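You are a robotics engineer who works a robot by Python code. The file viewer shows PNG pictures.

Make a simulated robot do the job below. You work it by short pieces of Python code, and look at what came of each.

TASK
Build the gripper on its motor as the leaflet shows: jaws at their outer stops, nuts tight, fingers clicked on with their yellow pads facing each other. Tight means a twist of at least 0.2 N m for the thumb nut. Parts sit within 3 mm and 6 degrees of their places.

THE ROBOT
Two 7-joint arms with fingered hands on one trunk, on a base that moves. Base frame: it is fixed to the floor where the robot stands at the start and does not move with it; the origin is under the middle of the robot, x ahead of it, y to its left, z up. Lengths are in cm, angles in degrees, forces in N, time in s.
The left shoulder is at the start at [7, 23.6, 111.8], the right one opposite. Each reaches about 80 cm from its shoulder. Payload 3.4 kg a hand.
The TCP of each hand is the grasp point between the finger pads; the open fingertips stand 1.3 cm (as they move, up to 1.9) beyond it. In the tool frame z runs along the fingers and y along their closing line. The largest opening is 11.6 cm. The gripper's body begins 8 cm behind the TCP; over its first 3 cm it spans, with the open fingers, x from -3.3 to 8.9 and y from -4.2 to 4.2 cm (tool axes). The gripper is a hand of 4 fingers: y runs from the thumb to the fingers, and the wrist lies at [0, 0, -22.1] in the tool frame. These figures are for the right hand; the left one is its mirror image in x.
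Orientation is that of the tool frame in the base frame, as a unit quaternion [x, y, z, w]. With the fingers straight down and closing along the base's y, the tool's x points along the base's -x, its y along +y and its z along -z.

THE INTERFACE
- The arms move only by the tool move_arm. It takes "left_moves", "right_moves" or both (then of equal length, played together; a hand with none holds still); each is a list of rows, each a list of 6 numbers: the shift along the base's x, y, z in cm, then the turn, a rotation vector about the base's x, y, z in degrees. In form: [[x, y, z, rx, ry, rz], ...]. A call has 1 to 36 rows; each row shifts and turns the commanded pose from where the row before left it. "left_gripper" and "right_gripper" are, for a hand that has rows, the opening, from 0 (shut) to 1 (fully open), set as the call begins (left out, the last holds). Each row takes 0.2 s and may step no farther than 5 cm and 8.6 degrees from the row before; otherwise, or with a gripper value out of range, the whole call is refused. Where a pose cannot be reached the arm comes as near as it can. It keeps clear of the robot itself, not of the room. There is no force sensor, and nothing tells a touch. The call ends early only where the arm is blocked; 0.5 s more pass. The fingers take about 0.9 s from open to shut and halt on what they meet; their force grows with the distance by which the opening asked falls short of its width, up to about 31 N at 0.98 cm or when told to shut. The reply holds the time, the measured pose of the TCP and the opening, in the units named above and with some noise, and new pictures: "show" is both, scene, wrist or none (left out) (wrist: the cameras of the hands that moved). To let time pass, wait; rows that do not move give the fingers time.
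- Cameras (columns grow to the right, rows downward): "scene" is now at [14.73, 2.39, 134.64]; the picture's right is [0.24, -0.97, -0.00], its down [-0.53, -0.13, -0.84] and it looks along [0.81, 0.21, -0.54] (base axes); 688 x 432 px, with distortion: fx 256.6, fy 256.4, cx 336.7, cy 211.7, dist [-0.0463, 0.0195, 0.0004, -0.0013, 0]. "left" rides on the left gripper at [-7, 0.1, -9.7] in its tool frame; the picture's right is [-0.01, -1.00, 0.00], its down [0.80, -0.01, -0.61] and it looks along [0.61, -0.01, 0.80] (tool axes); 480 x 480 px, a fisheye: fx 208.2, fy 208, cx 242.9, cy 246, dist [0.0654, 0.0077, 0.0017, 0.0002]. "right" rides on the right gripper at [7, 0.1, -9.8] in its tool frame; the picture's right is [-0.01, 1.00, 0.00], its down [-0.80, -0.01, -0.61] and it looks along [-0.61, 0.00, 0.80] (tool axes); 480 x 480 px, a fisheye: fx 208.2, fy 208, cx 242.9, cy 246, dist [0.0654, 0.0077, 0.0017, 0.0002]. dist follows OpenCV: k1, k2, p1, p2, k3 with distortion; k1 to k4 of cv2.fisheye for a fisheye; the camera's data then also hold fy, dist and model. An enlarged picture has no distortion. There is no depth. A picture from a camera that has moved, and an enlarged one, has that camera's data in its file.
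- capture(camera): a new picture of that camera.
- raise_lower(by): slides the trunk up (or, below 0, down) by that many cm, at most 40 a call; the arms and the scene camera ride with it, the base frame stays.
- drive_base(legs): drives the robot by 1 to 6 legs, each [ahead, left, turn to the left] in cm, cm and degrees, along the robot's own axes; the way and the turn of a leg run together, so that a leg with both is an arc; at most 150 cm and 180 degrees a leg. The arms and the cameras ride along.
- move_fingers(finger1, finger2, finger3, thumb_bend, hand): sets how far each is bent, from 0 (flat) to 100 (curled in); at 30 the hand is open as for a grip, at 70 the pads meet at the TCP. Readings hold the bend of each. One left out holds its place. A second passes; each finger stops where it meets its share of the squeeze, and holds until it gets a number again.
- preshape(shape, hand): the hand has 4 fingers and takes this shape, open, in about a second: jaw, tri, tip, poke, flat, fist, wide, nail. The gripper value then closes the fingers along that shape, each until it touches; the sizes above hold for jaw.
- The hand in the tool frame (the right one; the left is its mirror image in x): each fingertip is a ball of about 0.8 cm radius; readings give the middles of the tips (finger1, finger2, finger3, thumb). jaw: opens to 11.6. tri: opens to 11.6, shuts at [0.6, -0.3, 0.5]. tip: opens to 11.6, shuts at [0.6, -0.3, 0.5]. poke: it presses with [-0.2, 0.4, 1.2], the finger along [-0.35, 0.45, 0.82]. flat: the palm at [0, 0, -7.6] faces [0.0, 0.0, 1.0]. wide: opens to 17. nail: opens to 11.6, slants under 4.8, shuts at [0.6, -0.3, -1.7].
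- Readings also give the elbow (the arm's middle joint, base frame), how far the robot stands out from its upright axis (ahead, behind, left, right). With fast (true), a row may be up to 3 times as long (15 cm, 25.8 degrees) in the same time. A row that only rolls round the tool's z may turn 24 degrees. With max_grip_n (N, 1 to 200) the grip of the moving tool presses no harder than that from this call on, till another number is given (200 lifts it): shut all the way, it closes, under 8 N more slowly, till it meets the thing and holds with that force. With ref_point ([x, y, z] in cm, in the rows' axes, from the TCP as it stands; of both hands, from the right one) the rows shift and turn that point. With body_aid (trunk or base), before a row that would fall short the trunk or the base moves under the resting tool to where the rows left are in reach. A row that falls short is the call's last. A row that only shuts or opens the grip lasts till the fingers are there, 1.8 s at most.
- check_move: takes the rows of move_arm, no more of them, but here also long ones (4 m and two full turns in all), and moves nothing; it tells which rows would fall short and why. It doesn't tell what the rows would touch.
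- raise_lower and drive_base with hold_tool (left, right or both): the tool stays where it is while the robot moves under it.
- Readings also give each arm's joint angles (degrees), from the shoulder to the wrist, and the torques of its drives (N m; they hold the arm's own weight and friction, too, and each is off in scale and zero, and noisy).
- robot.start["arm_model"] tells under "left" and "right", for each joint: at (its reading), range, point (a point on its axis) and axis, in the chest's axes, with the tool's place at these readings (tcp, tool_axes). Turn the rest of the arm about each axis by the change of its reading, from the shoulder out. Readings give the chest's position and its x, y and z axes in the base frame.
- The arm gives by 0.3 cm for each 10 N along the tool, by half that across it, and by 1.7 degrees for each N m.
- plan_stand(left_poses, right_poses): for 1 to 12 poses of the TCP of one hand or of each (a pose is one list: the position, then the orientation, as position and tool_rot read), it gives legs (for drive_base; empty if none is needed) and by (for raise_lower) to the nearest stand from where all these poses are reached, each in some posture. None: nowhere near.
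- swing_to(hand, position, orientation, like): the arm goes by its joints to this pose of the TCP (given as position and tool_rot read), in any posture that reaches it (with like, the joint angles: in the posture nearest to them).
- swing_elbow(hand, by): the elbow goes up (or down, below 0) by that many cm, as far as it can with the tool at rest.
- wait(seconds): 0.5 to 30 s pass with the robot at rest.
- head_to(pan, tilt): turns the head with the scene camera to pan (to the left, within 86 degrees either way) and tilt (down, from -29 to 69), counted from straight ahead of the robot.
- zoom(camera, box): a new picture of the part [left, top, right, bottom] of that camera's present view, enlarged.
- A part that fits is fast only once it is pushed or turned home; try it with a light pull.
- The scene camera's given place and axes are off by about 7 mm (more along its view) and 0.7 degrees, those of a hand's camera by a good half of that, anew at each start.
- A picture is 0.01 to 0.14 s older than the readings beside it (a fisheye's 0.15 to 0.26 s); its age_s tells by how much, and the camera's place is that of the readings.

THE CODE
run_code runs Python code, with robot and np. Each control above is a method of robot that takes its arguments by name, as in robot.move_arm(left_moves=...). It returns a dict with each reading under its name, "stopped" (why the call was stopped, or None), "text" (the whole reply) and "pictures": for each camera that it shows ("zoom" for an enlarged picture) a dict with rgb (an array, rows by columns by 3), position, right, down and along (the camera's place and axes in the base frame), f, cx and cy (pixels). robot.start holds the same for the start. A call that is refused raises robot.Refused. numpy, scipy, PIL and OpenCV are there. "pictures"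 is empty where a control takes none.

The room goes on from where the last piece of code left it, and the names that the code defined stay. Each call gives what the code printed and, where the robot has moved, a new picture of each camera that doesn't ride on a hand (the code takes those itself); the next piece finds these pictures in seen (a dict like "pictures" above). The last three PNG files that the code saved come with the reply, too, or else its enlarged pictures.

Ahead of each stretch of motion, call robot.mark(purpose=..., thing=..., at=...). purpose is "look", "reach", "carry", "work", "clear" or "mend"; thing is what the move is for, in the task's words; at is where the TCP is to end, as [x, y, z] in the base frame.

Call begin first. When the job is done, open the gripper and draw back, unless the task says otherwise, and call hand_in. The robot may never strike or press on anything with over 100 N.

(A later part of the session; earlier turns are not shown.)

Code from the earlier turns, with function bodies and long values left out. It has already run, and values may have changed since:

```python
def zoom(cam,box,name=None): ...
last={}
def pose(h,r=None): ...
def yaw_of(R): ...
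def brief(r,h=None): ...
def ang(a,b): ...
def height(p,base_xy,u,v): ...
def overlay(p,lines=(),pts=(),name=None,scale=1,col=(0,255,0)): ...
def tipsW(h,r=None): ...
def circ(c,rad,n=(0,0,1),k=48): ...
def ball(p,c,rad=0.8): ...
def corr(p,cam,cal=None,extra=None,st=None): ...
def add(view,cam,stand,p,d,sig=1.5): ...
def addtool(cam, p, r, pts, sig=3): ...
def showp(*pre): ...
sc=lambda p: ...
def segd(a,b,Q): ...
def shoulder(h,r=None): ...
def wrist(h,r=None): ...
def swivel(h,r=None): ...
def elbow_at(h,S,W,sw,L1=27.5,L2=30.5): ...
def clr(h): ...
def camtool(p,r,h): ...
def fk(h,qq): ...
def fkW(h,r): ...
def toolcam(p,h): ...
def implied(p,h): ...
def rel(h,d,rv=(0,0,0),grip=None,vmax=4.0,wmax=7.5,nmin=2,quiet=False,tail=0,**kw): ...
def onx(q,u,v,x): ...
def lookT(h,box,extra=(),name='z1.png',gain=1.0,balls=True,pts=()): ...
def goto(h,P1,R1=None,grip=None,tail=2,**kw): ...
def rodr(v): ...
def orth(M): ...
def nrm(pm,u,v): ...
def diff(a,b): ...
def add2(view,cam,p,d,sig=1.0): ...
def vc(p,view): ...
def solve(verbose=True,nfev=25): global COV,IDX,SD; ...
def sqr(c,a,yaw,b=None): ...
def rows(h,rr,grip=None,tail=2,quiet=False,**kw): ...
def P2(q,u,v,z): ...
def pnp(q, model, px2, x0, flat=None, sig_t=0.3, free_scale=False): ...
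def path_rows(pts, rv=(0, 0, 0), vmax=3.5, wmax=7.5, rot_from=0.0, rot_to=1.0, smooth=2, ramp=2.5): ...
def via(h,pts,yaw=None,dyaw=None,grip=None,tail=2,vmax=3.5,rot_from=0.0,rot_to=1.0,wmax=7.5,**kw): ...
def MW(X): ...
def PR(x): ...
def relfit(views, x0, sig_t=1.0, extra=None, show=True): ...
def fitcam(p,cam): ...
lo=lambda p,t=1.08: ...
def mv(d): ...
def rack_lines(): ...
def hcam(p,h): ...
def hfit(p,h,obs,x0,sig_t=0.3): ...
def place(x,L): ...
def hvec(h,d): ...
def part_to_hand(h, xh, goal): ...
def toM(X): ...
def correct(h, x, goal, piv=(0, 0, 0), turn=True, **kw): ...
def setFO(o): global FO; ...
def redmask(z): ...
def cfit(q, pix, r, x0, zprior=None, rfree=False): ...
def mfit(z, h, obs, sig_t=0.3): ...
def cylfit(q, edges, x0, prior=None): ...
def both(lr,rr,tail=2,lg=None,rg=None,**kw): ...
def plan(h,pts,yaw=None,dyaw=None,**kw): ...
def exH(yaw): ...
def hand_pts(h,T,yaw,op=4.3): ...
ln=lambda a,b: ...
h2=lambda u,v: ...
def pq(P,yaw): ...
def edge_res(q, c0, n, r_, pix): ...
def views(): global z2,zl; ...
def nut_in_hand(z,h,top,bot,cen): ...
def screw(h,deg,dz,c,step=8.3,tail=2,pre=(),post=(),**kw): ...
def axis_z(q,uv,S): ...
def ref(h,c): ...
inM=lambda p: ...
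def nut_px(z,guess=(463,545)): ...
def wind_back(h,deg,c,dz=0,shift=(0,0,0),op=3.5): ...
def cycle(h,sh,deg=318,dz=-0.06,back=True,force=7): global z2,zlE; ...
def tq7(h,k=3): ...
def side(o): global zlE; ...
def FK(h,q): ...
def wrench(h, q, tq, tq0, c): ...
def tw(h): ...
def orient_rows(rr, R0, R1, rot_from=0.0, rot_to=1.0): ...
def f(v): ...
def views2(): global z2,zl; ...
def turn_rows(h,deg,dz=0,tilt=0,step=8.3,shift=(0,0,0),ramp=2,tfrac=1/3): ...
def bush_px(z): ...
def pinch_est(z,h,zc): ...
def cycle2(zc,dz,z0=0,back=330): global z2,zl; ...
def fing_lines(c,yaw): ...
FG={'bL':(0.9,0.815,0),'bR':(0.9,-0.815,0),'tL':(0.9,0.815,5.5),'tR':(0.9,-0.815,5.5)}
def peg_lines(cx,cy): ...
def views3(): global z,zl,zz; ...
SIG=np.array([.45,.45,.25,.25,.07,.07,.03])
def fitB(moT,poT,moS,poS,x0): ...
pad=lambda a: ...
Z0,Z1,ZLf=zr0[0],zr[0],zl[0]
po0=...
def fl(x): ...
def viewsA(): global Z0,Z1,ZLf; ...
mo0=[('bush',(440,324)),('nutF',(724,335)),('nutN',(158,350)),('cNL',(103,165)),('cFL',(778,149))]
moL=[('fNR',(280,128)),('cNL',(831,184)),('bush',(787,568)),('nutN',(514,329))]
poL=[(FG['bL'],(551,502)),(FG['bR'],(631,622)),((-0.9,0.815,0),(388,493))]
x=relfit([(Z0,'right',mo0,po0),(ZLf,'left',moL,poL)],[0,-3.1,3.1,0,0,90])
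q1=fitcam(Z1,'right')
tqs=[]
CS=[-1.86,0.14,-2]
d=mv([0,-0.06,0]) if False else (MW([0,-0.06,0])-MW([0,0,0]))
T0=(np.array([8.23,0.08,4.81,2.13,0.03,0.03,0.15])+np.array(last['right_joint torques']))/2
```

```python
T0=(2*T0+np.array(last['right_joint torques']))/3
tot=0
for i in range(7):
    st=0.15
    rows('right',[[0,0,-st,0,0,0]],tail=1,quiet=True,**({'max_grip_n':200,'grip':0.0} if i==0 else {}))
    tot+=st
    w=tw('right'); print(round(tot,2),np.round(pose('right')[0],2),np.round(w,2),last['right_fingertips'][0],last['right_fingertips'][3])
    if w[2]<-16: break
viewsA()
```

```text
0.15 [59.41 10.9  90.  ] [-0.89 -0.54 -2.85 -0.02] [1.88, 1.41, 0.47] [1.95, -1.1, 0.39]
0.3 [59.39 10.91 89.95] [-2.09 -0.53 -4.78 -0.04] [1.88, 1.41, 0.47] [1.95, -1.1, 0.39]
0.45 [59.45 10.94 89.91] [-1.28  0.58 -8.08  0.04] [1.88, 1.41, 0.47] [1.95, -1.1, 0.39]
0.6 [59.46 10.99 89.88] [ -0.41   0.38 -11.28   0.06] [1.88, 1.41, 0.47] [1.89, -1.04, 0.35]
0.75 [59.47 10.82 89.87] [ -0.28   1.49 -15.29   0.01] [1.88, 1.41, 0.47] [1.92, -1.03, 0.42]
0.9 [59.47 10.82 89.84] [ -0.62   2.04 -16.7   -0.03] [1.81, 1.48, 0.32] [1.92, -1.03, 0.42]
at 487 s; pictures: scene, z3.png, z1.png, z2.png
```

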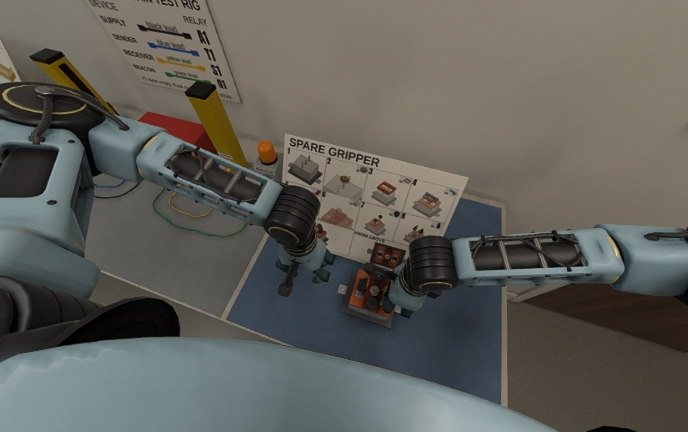

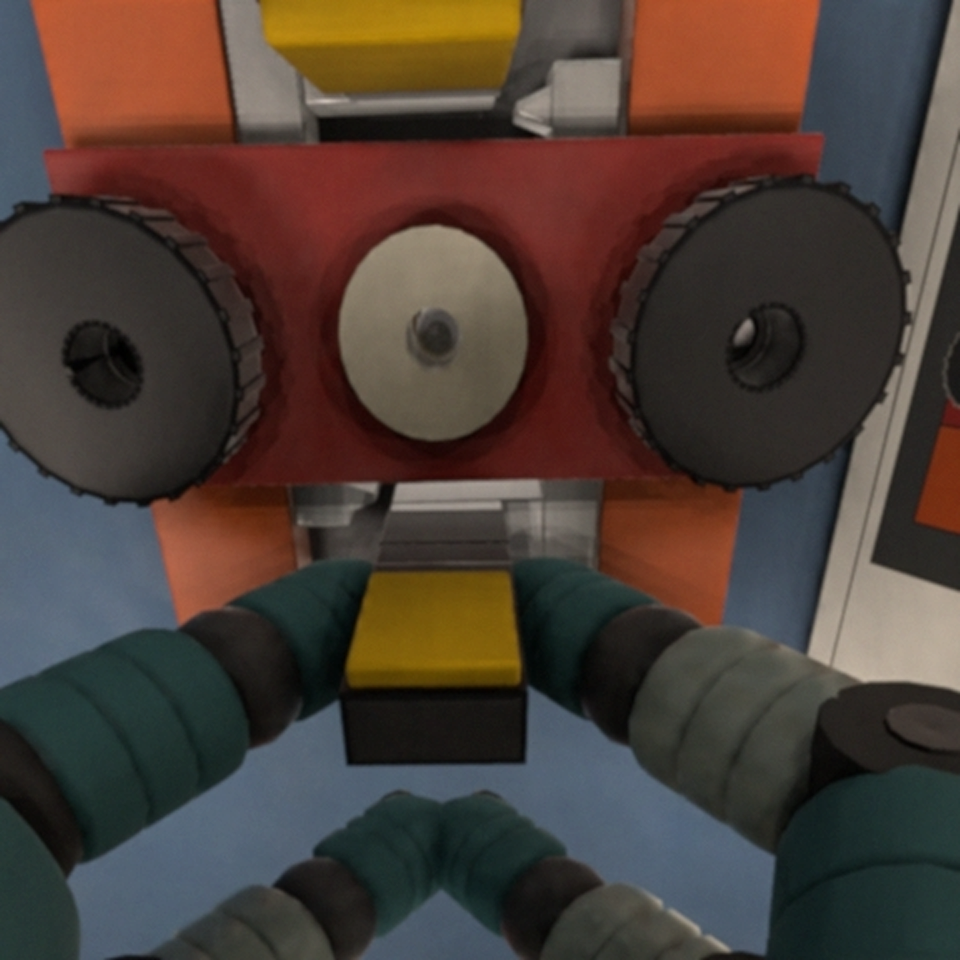

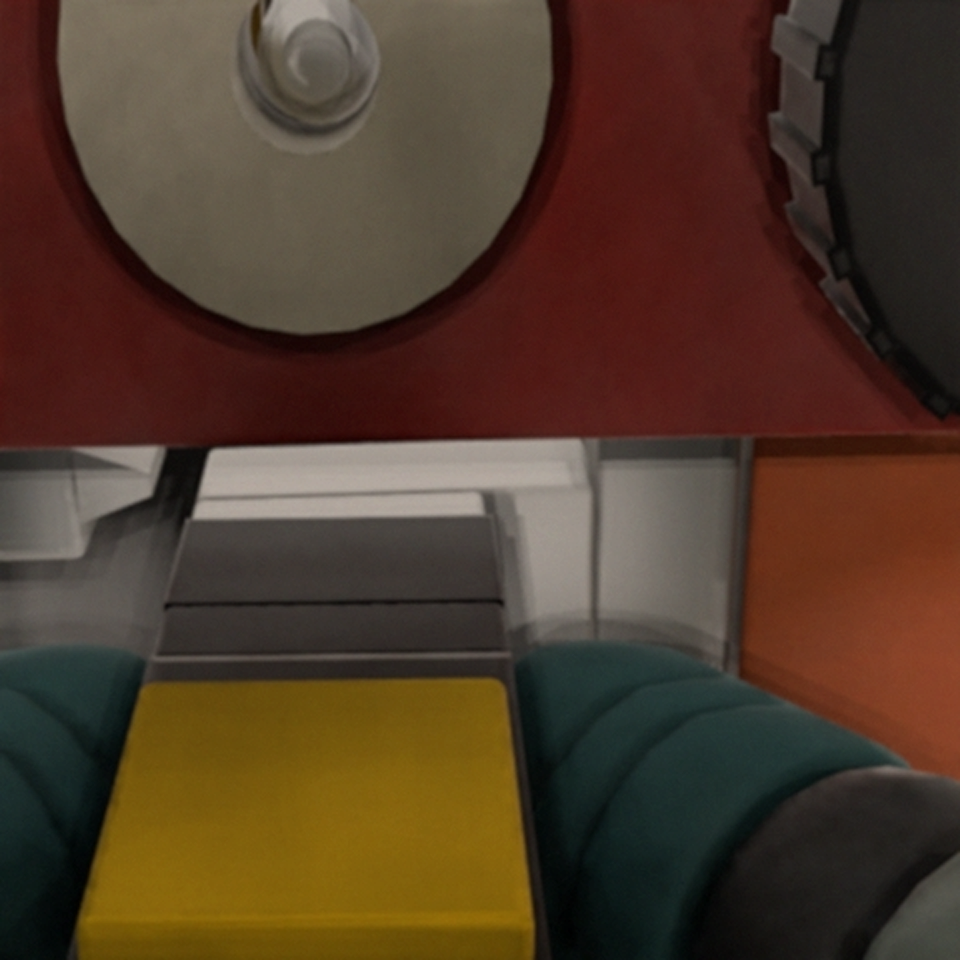

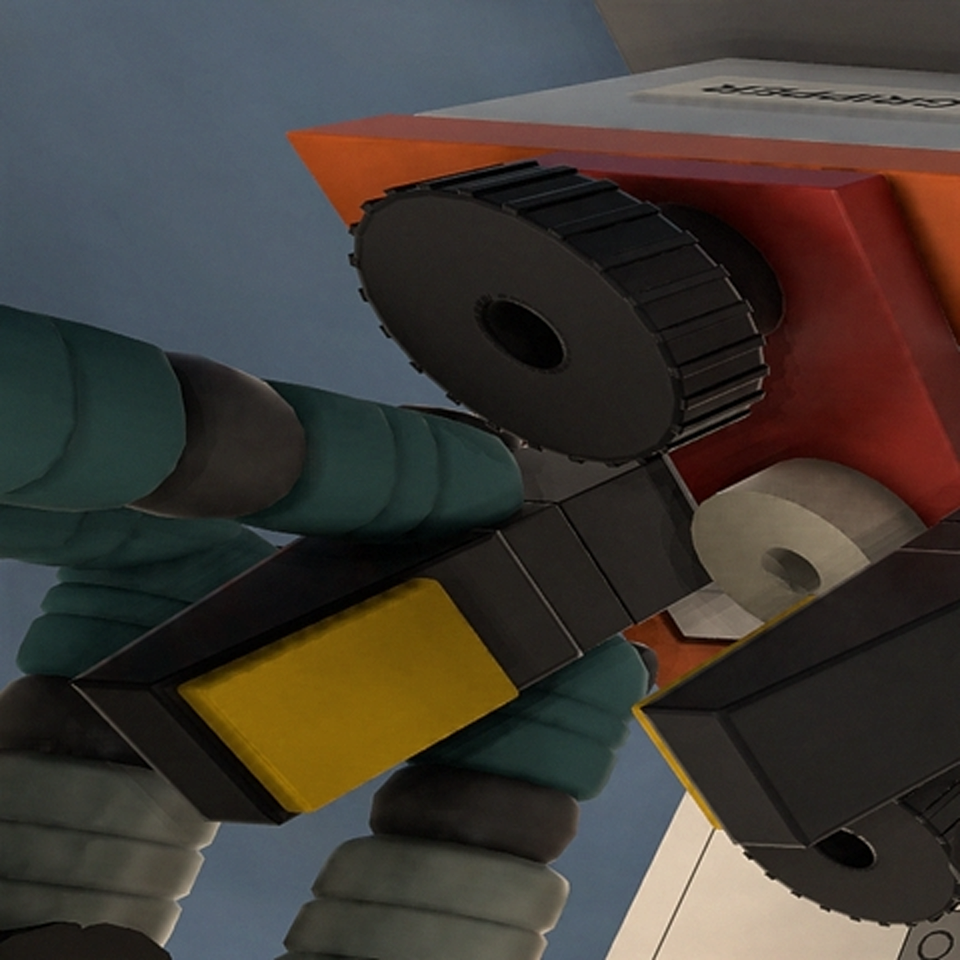

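```python
mo0=[('bush',(434,333)),('nutF',(766,347)),('nutN',(103,364)),('cNL',(45,151)),('cFL',(822,133))]
po0=[(FG['bL'],(387,512)),(FG['bR'],(505,510)),(FG['tL'],(341,691)),(FG['tR'],(526,689)),(FG['kL'],(348,764)),(FG['kR'],(526,761))]
moL=[('fNR',(287,133)),('cNL',(836,189)),('bush',(791,572)),('nutN',(521,334))]
poL=[(FG['bL'],(666,453)),(FG['kL'],(72,682))]
x=relfit([(Z0,'right',mo0,po0),(ZLf,'left',moL,poL)],[0,-3.1,1.6,0,0,90])
zz=lookT('left',[54,194,88,228],name='z1.png',balls=False,gain=2.2)
```

```text
right res(2x px) [[3, 3], [0, -1], [-3, -1], [0, 1], [-2, 0], [1, -2], [-1, -1], [-1, 0], [2, 0], [1, 0], [0, 1]]
left res(2x px) [[0, 0], [-1, 0], [5, 4], [0, -2], [-4, 2], [1, -3]]
part [ 0.005 -3.12   1.485 -0.057 -0.013 89.61 ] +- [0.023 0.027 0.038 0.258 0.276 0.629]
cams [ 0.111 -0.047  0.082 -0.021 -0.052 -0.25  -0.306 -0.245  0.167 -0.092  0.002 -0.082]
at 487 s; pictures: z1.png
```

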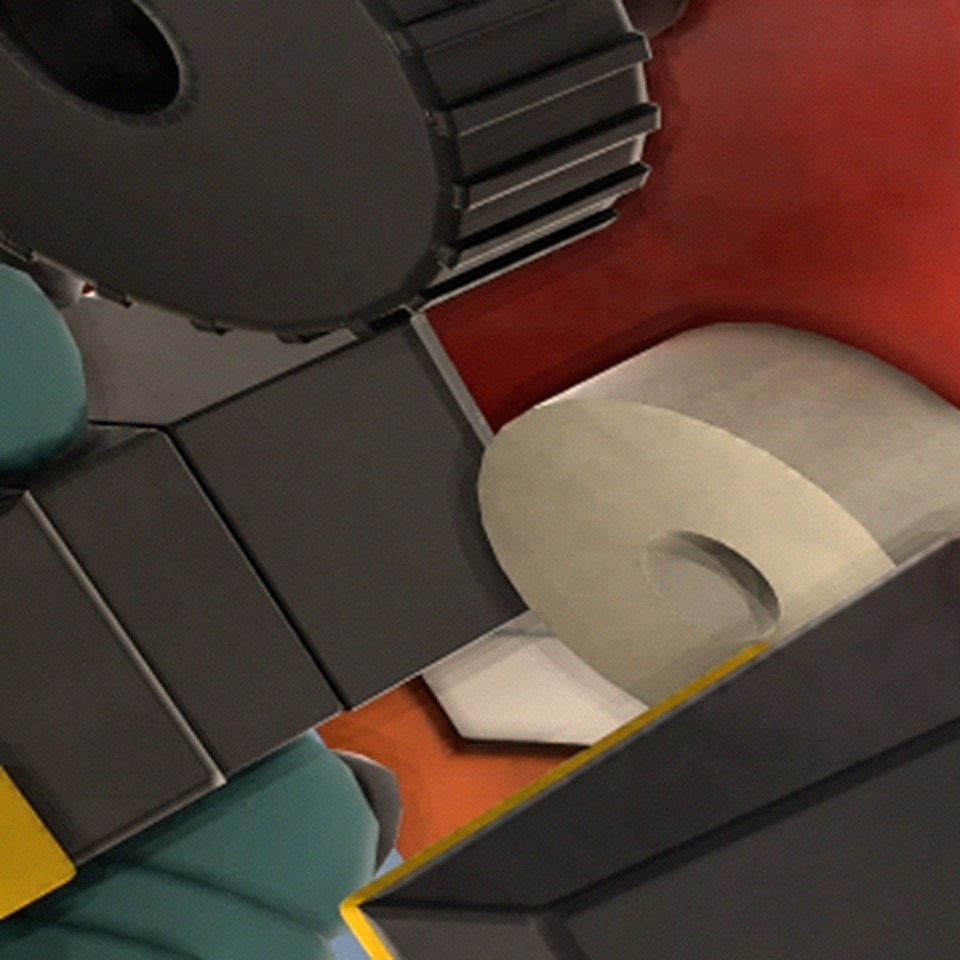

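```python
rows('right',[[0,0,0.3,0,0,0],[0,0,0.3,0,0,0],[0,0,0.2,0,0,0]],tail=1,quiet=True)
up=0.8
w=tw('right'); print(up,np.round(pose('right')[0],2),np.round(w,2))
for i in range(5):
    if w[2]>3.5: break
    rows('right',[[0,0,0.15,0,0,0]],tail=1,quiet=True); up+=0.15
    w=tw('right'); print(round(up,2),np.round(pose('right')[0],2),np.round(w,2))
viewsA()
```

```text
0.8 [59.45 10.83 90.12] [-1.7  -1.8  -1.23 -0.01]
0.95 [59.47 10.8  90.17] [-0.85 -2.98  2.03  0.01]
1.1 [59.57 10.88 90.16] [-0.76 -2.54  4.06  0.04]
at 491 s; pictures: scene, z3.png, z1.png, z2.png
```

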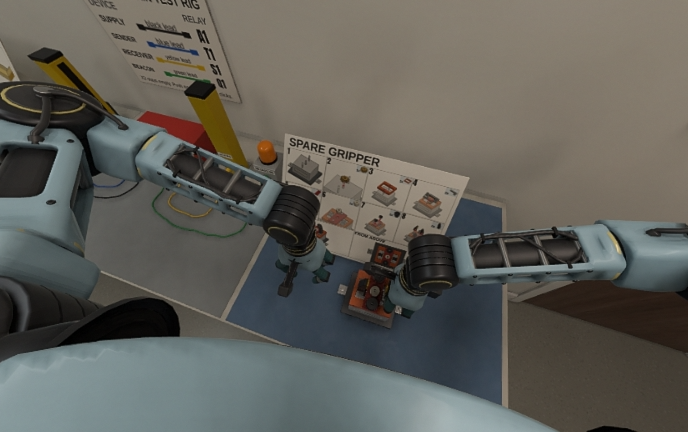

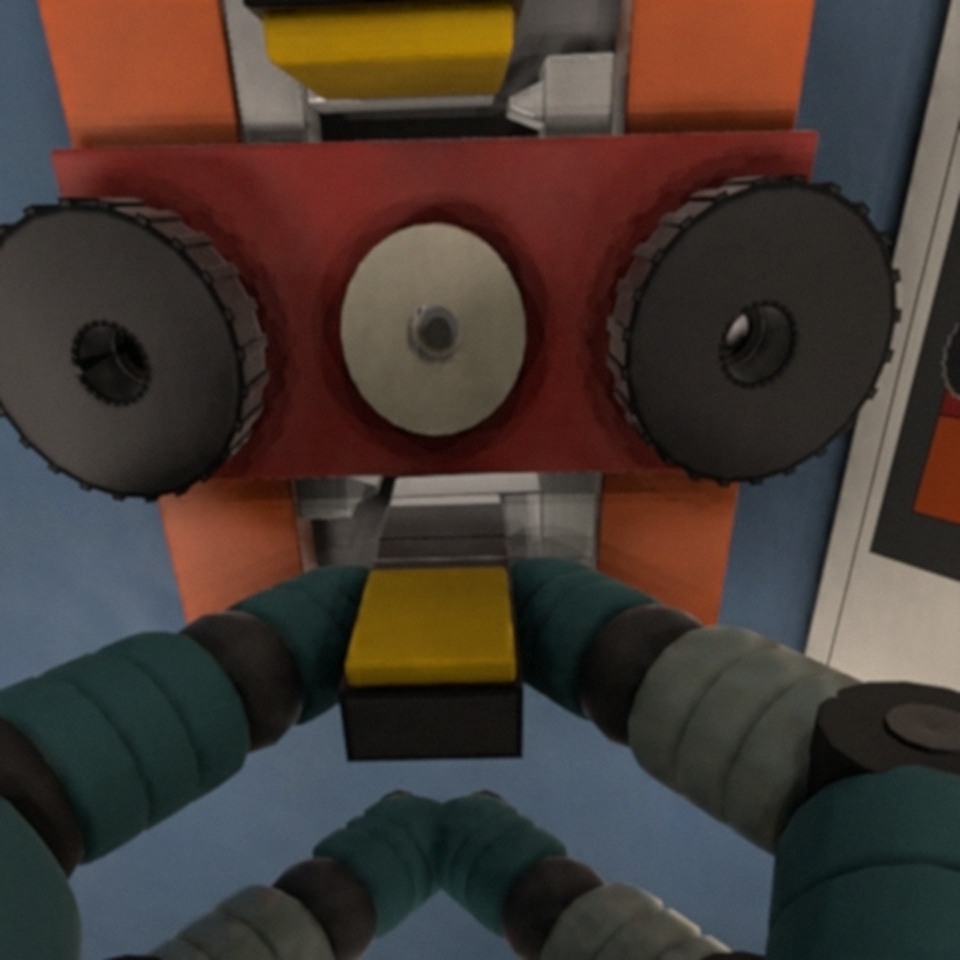

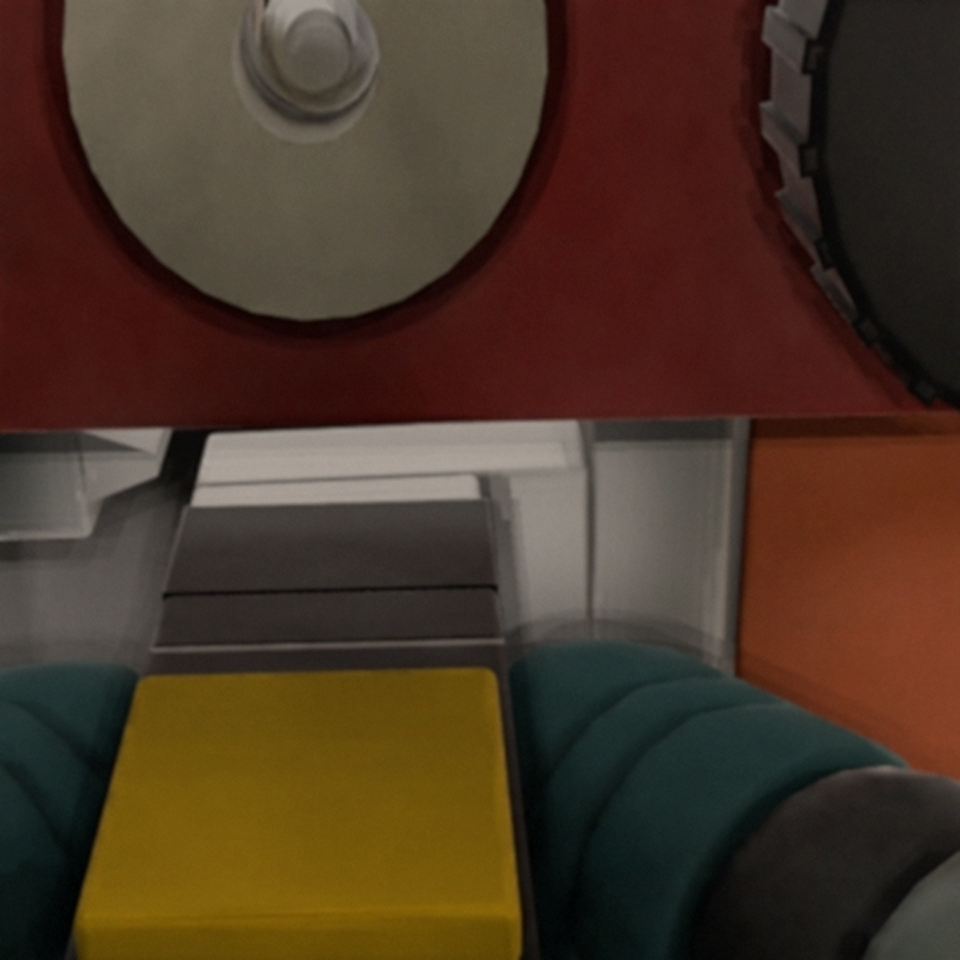

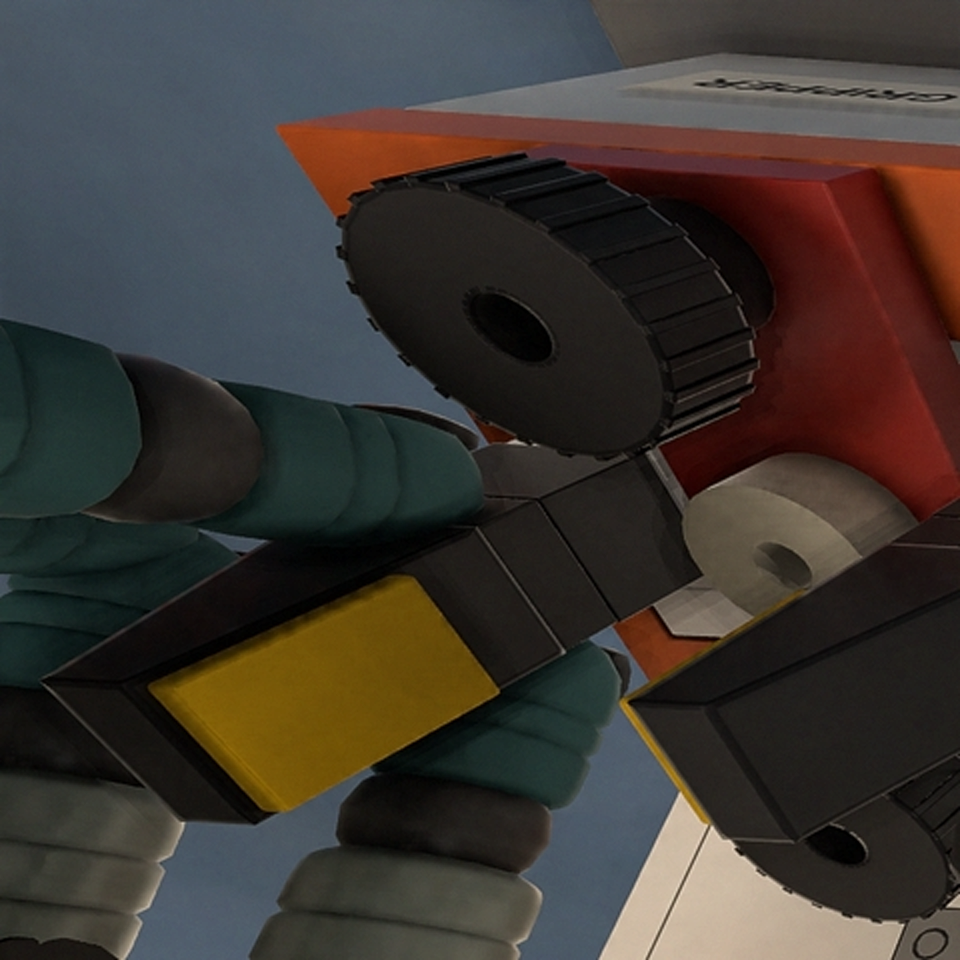

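```python
rows('right',[[0,0.02,-0.15,0,0,0],[0,0.0,-0.15,0,0,0]],tail=2,quiet=True)
print(np.round(pose('right')[0],2),np.round(tw('right'),2))
viewsA()
```

```text
[59.59 10.87 90.04] [-0.37 -0.33  1.3  -0.  ]
at 492 s; pictures: scene, z3.png, z1.png, z2.png
```

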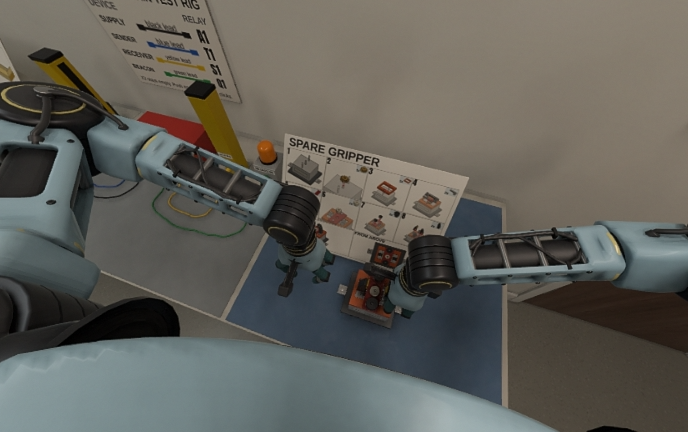

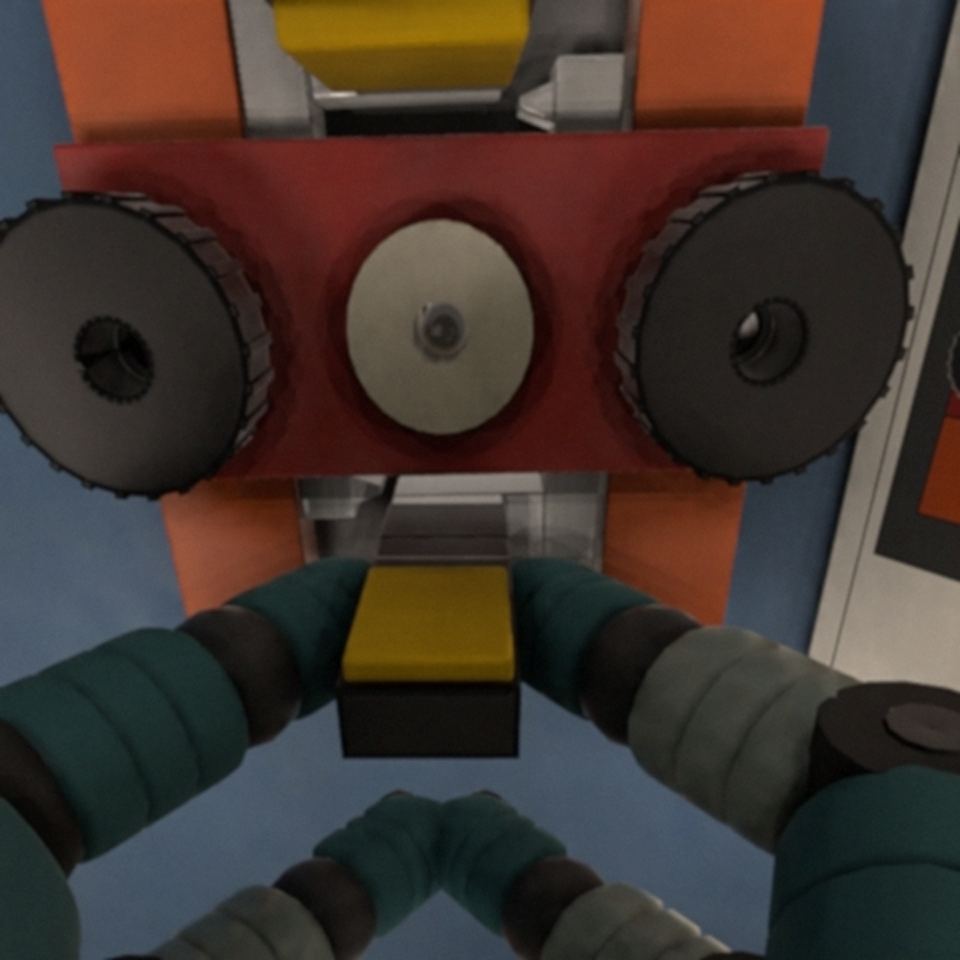

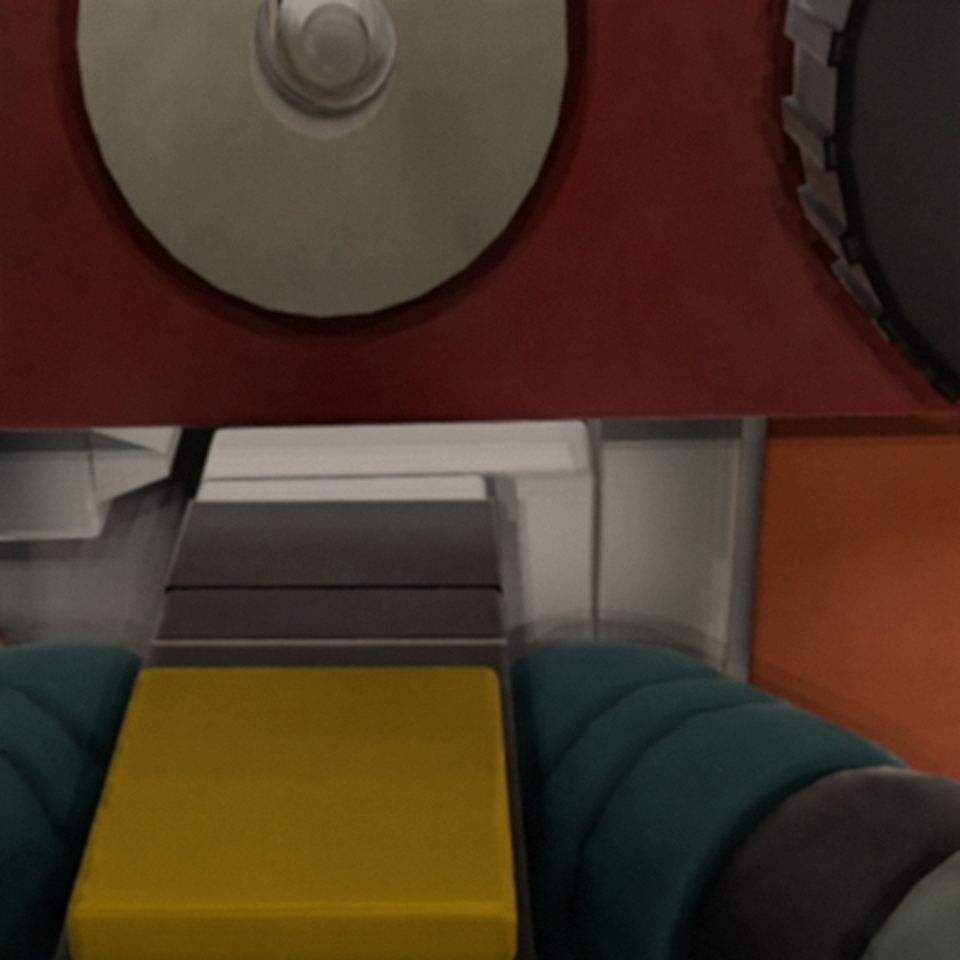

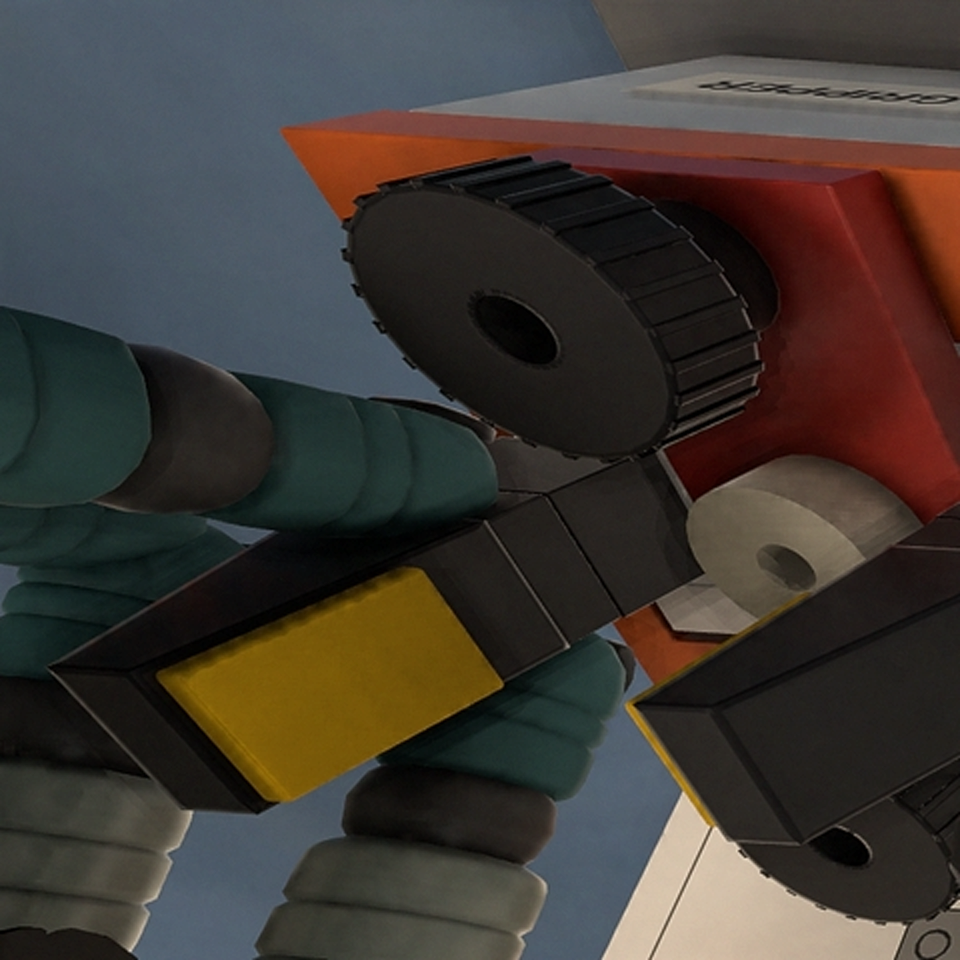

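```python
mo0=[('bush',(441,327)),('nutF',(769,341)),('nutN',(114,360)),('cNL',(55,145)),('cFL',(828,128))]
po0=[(FG['bL'],(389,505)),(FG['bR'],(505,504)),(FG['tL'],(337,685)),(FG['tR'],(520,683)),(FG['kL'],(344,757)),(FG['kR'],(518,756))]
moL=[('fNR',(281,128)),('cNL',(831,184)),('bush',(787,568)),('nutN',(515,329))]
poL=[(FG['kL'],(48,668))]
x=relfit([(Z0,'right',mo0,po0),(ZLf,'left',moL,poL)],[0,-3.1,1.6,0,0,90])
```

```text
right res(2x px) [[3, 2], [0, 0], [-2, -2], [0, 1], [-3, -1], [0, 0], [-1, 0], [-1, 0], [2, 0], [0, 0], [2, 0]]
left res(2x px) [[0, 1], [-3, 0], [2, 3], [0, -2], [0, -1]]
part [-0.059 -3.135  1.592 -0.512  0.443 89.58 ] +- [0.026 0.026 0.041 0.278 0.301 0.623]
cams [-0.093  0.068 -0.019 -0.127 -0.055 -0.275 -0.237 -0.197  0.034 -0.091  0.152 -0.057]
at 492 s; pictures: none, as the robot has not moved
```

```python
robot.mark(purpose="clear",thing="right finger",at=[59.0,-4.0,99.0])
rows('right',[[0.05,0,-0.1,0,0,0]],tail=1,quiet=True,max_grip_n=6,grip=0.0)
rows('right',[[0,0,0,0,0,0]]*2,grip=3.4/11.6,tail=1)
o=MW([0,-1,0])-MW([0,0,0])
rr=[[*(o*0.4+[0,0,0.1]),0,0,0],[*(o*0.9+[0,0,0.4]),0,0,0],[*(o*1.3+[0,0,0.8]),0,0,0],[*(o*1.4+[0,0,1.1]),0,0,0]]
rows('right',rr,tail=0)
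viewsA()
```

```text
t=494.8 stopped=None
right: P=[59.59 10.87 90.01] yaw=-95.3 zaxis=[ 0.007  0.025 -1.   ] w=3.47 q=[80.6, 34.2, -116.4, 128.0, 62.4, -69.4, 106.2] elbow=[61.93, -18.25, 123.74]
   tips=[[1.91, 2.57, 0.42], [-1.97, 2.43, 0.33], [-1.89, -2.35, 0.42], [1.82, -2.52, 0.41]] bend=[58.0, 59.0, 59.0, 58.0] tq=[8.26, 0.11, 4.69, 2.55, 0.03, 0.09, 0.12]
base=[31.37, 18.76, 0.4] chest=[31.26, 18.68, 128.55]
t=496.1 stopped=None
right: P=[59.13  6.84 92.47] yaw=-95.3 zaxis=[ 0.006  0.029 -1.   ] w=3.46 q=[84.6, 44.9, -117.1, 135.5, 63.7, -70.2, 101.6] elbow=[59.19, -22.33, 125.47]
   tips=[[1.91, 2.57, 0.42], [-1.97, 2.43, 0.33], [-1.89, -2.35, 0.42], [1.82, -2.52, 0.41]] bend=[58.0, 59.0, 59.0, 58.0] tq=[8.05, 0.09, 4.57, 1.95, 0.11, -0.01, 0.14]
base=[31.37, 18.76, 0.4] chest=[31.34, 18.67, 128.58]
at 496 s; pictures: scene, z3.png, z1.png, z2.png
```

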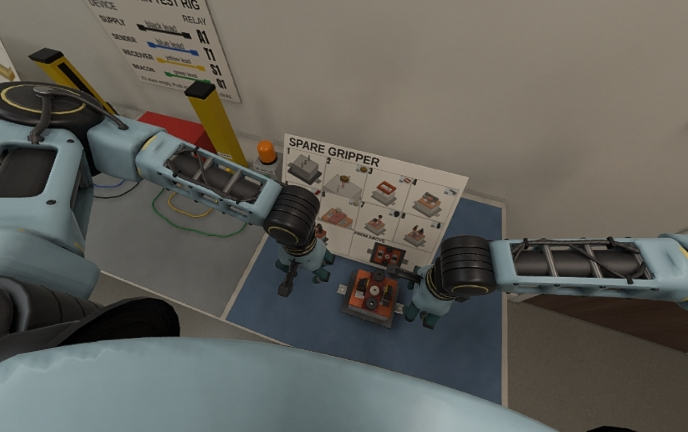

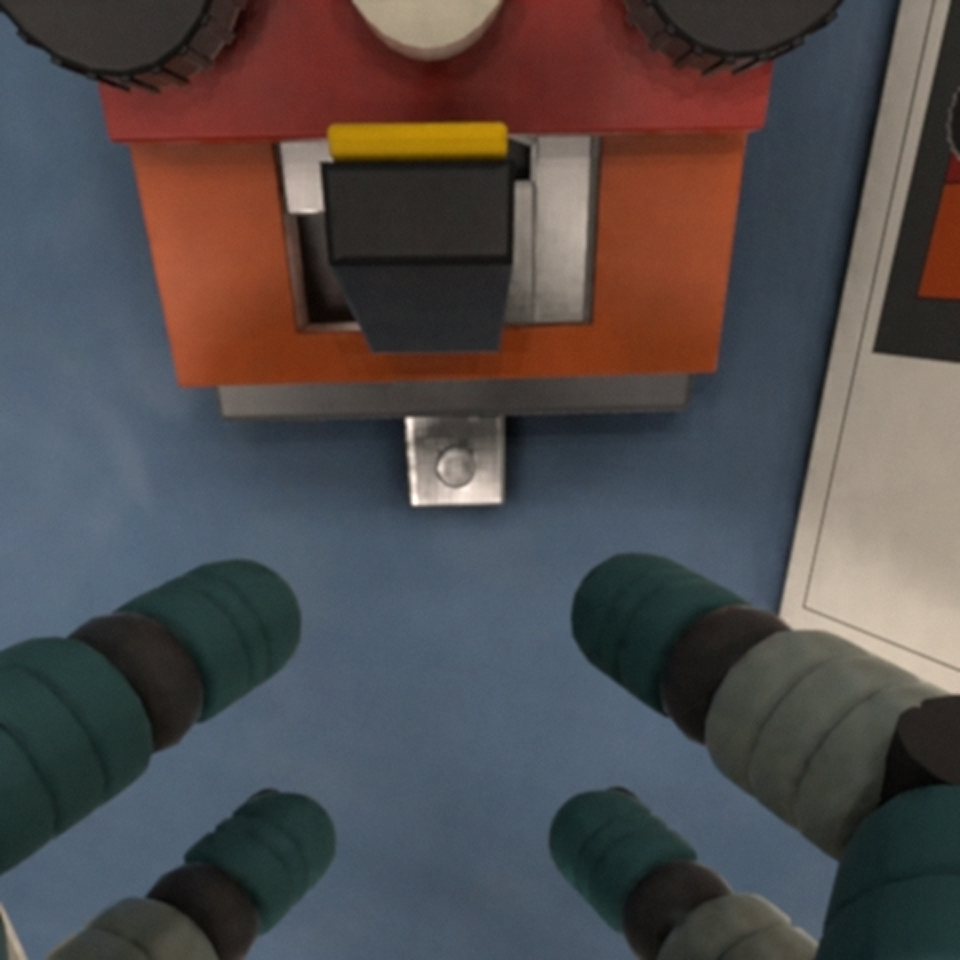

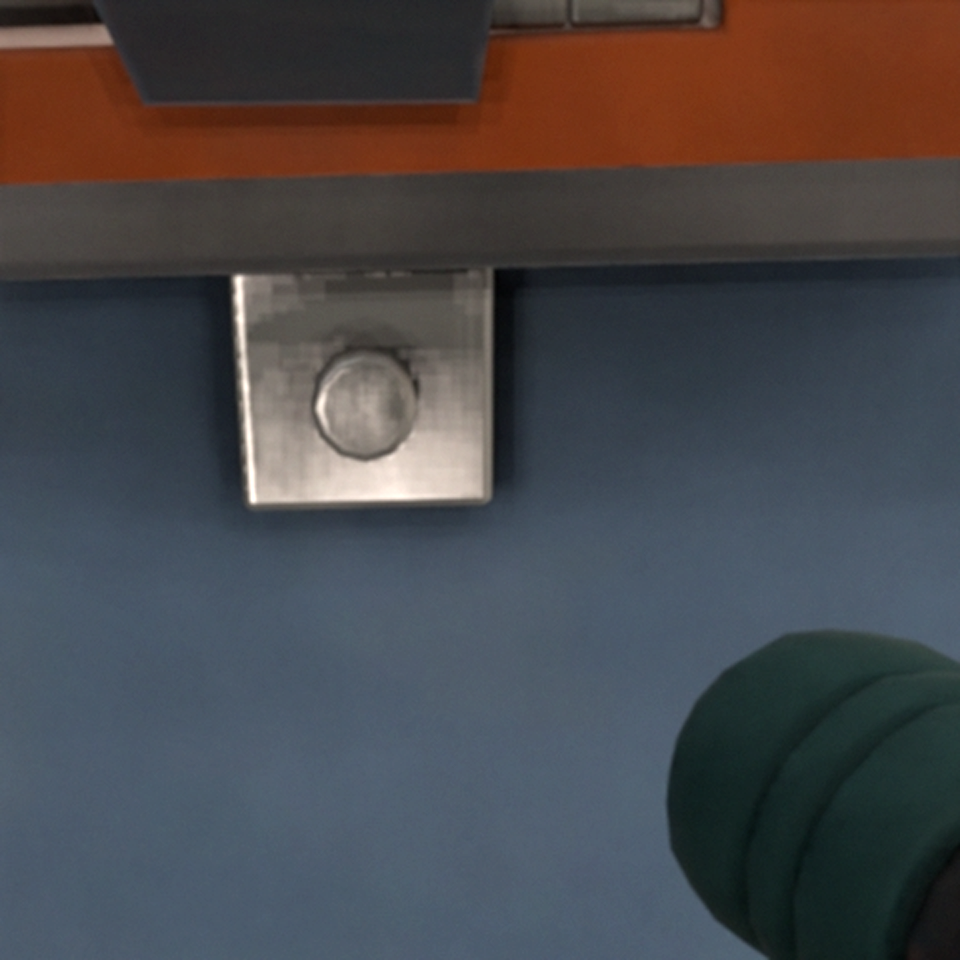

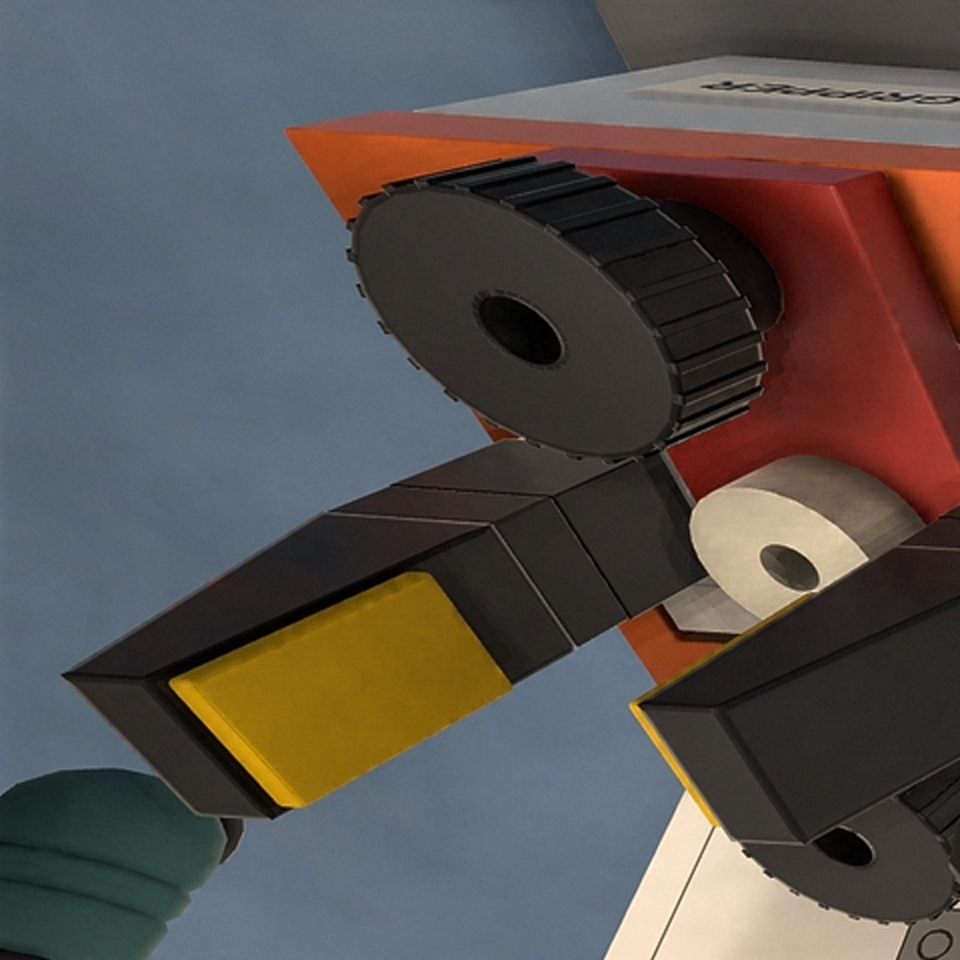

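```python
mo0=[('fNR',(180,386)),('fFR',(717,373)),('wNR',(299,332)),('wFR',(592,324)),('cNR',(110,141)),('cFR',(766,128))]
po0=[(FG['tL'],(322,161)),(FG['tR'],(513,158)),(FG['kL'],(330,261)),(FG['kR'],(512,259))]
moL=[('fNR',(285,129)),('cNL',(835,185)),('bush',(790,568)),('nutN',(519,330))]
poL=[(FG['kL'],(62,676)),(FG['bL'],(660,452))]
x=relfit([(Z0,'right',mo0,po0),(ZLf,'left',moL,poL)],[0,-3.1,1.55,0,0,90])
za=lookT('right',[150,10,330,190],name='z1.png',balls=False,gain=1.6)[0]
zb=lookT('left',[20,160,140,280],name='z2.png',balls=False,gain=1.6)[0]
zs=zoom('scene',[330,232,432,330],name='z3.png')
```

```text
right res(2x px) [[0, -1], [-2, 0], [-1, -1], [0, 0], [3, 2], [-3, -2], [-3, -3], [3, -3], [-1, 5], [2, 4]]
left res(2x px) [[0, 1], [-2, 0], [3, 5], [0, -2], [0, -2], [0, 0]]
part [-0.034 -3.032  1.555 -0.079 -0.332 89.529] +- [0.033 0.049 0.034 0.368 0.489 0.671]
cams [-0.061 -0.175  0.118  0.032 -0.023 -0.283 -0.276 -0.201  0.119 -0.019  0.103 -0.085]
at 496 s; pictures: z1.png, z2.png, z3.png
```

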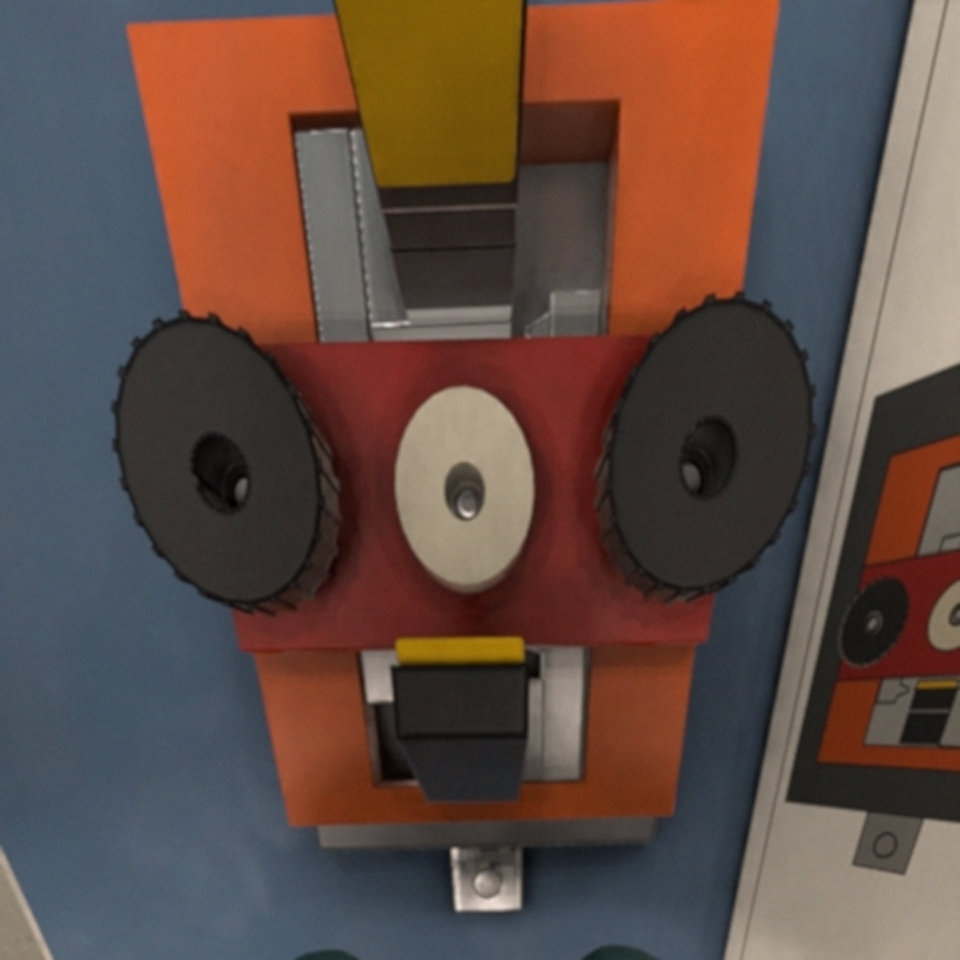

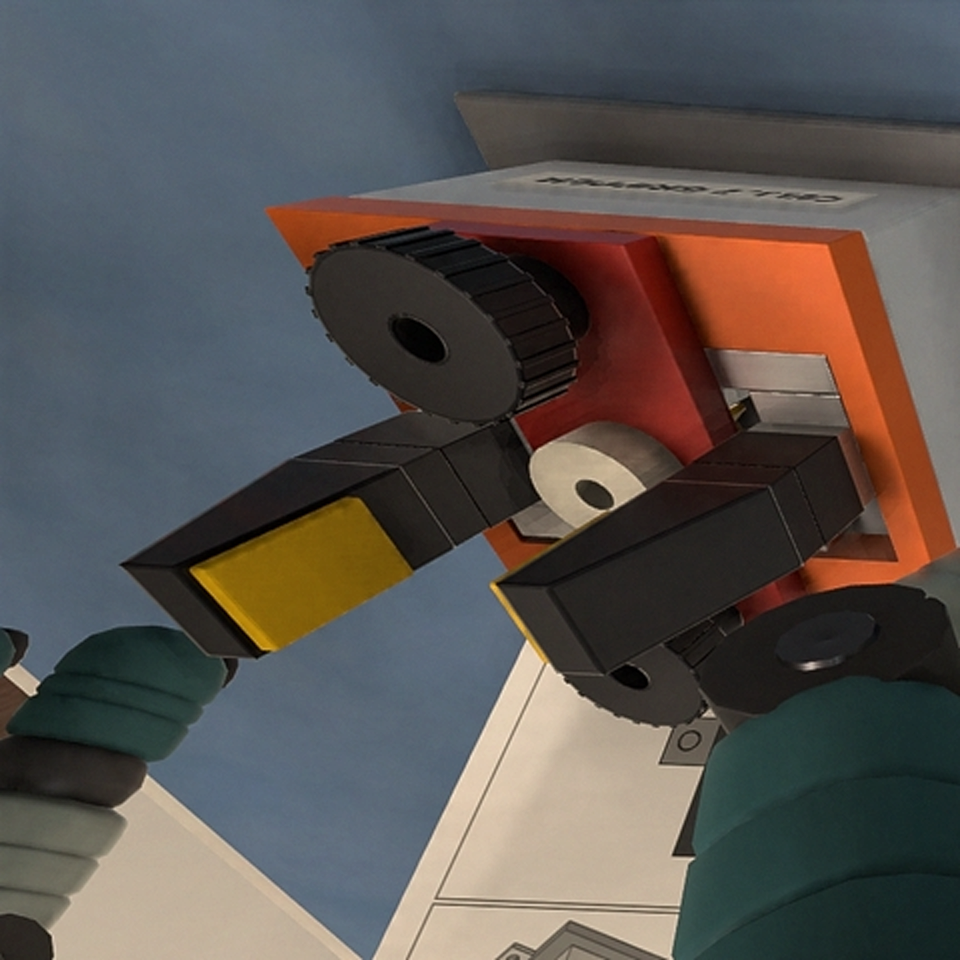

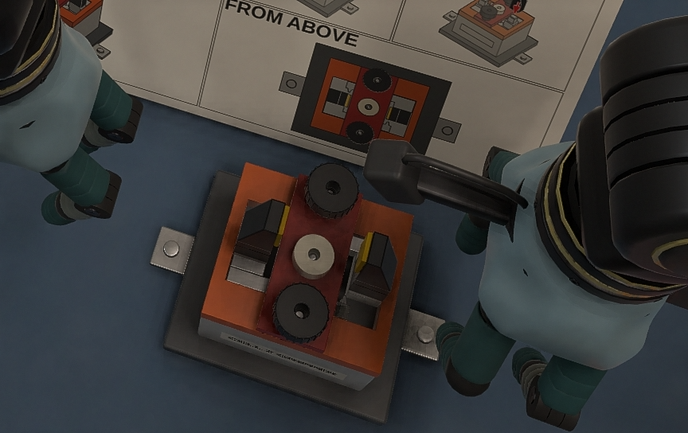

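```python
moa=[('fNL',(128,25)),('wNL',(289,114)),('wFL',(620,99)),('fNR',(290,827)),('fFR',(674,815)),('bush',(464,485)),('nutN',(220,473)),('nutF',(708,457))]
poa=[(FG['bR'],(404,310)),(FG['bL'],(512,307))]
mob=[('fNR',(266,209)),('cNL',(624,246)),('fNL',(829,245)),('bush',(594,494)),('nutN',(420,338)),('wNL',(826,354)),('wFL',(897,561))]
pob=[(FG['tR'],(497,586)),(FG['kR'],(545,586)),(FG['kL'],(597,675)),((-0.9,-0.815,0),(834,434)),((-0.9,0.815,0),(863,508))]
xb=relfit([(za,'right',moa,poa),(zb,'left',mob,pob)],[0,3.1,1.55,0,0,-90])
qa=fitcam(za,'right')
for uv in [(296,131),(350,129),(552,292),(600,290),(369,702),(393,701),(584,779),(543,779)]: print(uv,np.round(toM(P2(qa,*uv,86.05+0.95)),2))
zs=zoom('scene',[366,238,406,270],name='z3.png')
```

```text
right res(2x px) [[-1, -1], [1, 1], [0, 1], [0, -2], [-2, -1], [3, 3], [-2, 1], [1, -3], [-1, 0], [0, 0]]
left res(2x px) [[1, -1], [-1, -2], [-1, 1], [3, 2], [-1, -2], [0, 2], [0, 0], [-4, -2], [1, 1], [7, -1], [0, 2], [-1, 2]]
part [ -0.052   3.121   1.535  -0.979   1.555 -89.911] +- [0.021 0.018 0.037 0.455 0.668 0.681]
cams [-0.072 -0.144  0.114  0.018 -0.095 -0.02  -0.199 -0.123  0.04  -0.023  0.082 -0.001]
(296, 131) [-2.23  4.01  0.95]
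(350, 129) [-1.48  4.01  0.95]
(552, 292) [1.39 2.53 0.95]
(600, 290) [2.13 2.53 0.95]
(369, 702) [-2.18 -2.53  0.95]
(393, 701) [-1.69 -2.52  0.95]
(584, 779) [ 2.27 -4.    0.95]
(543, 779) [ 1.39 -3.98  0.95]
at 496 s; pictures: z3.png
```

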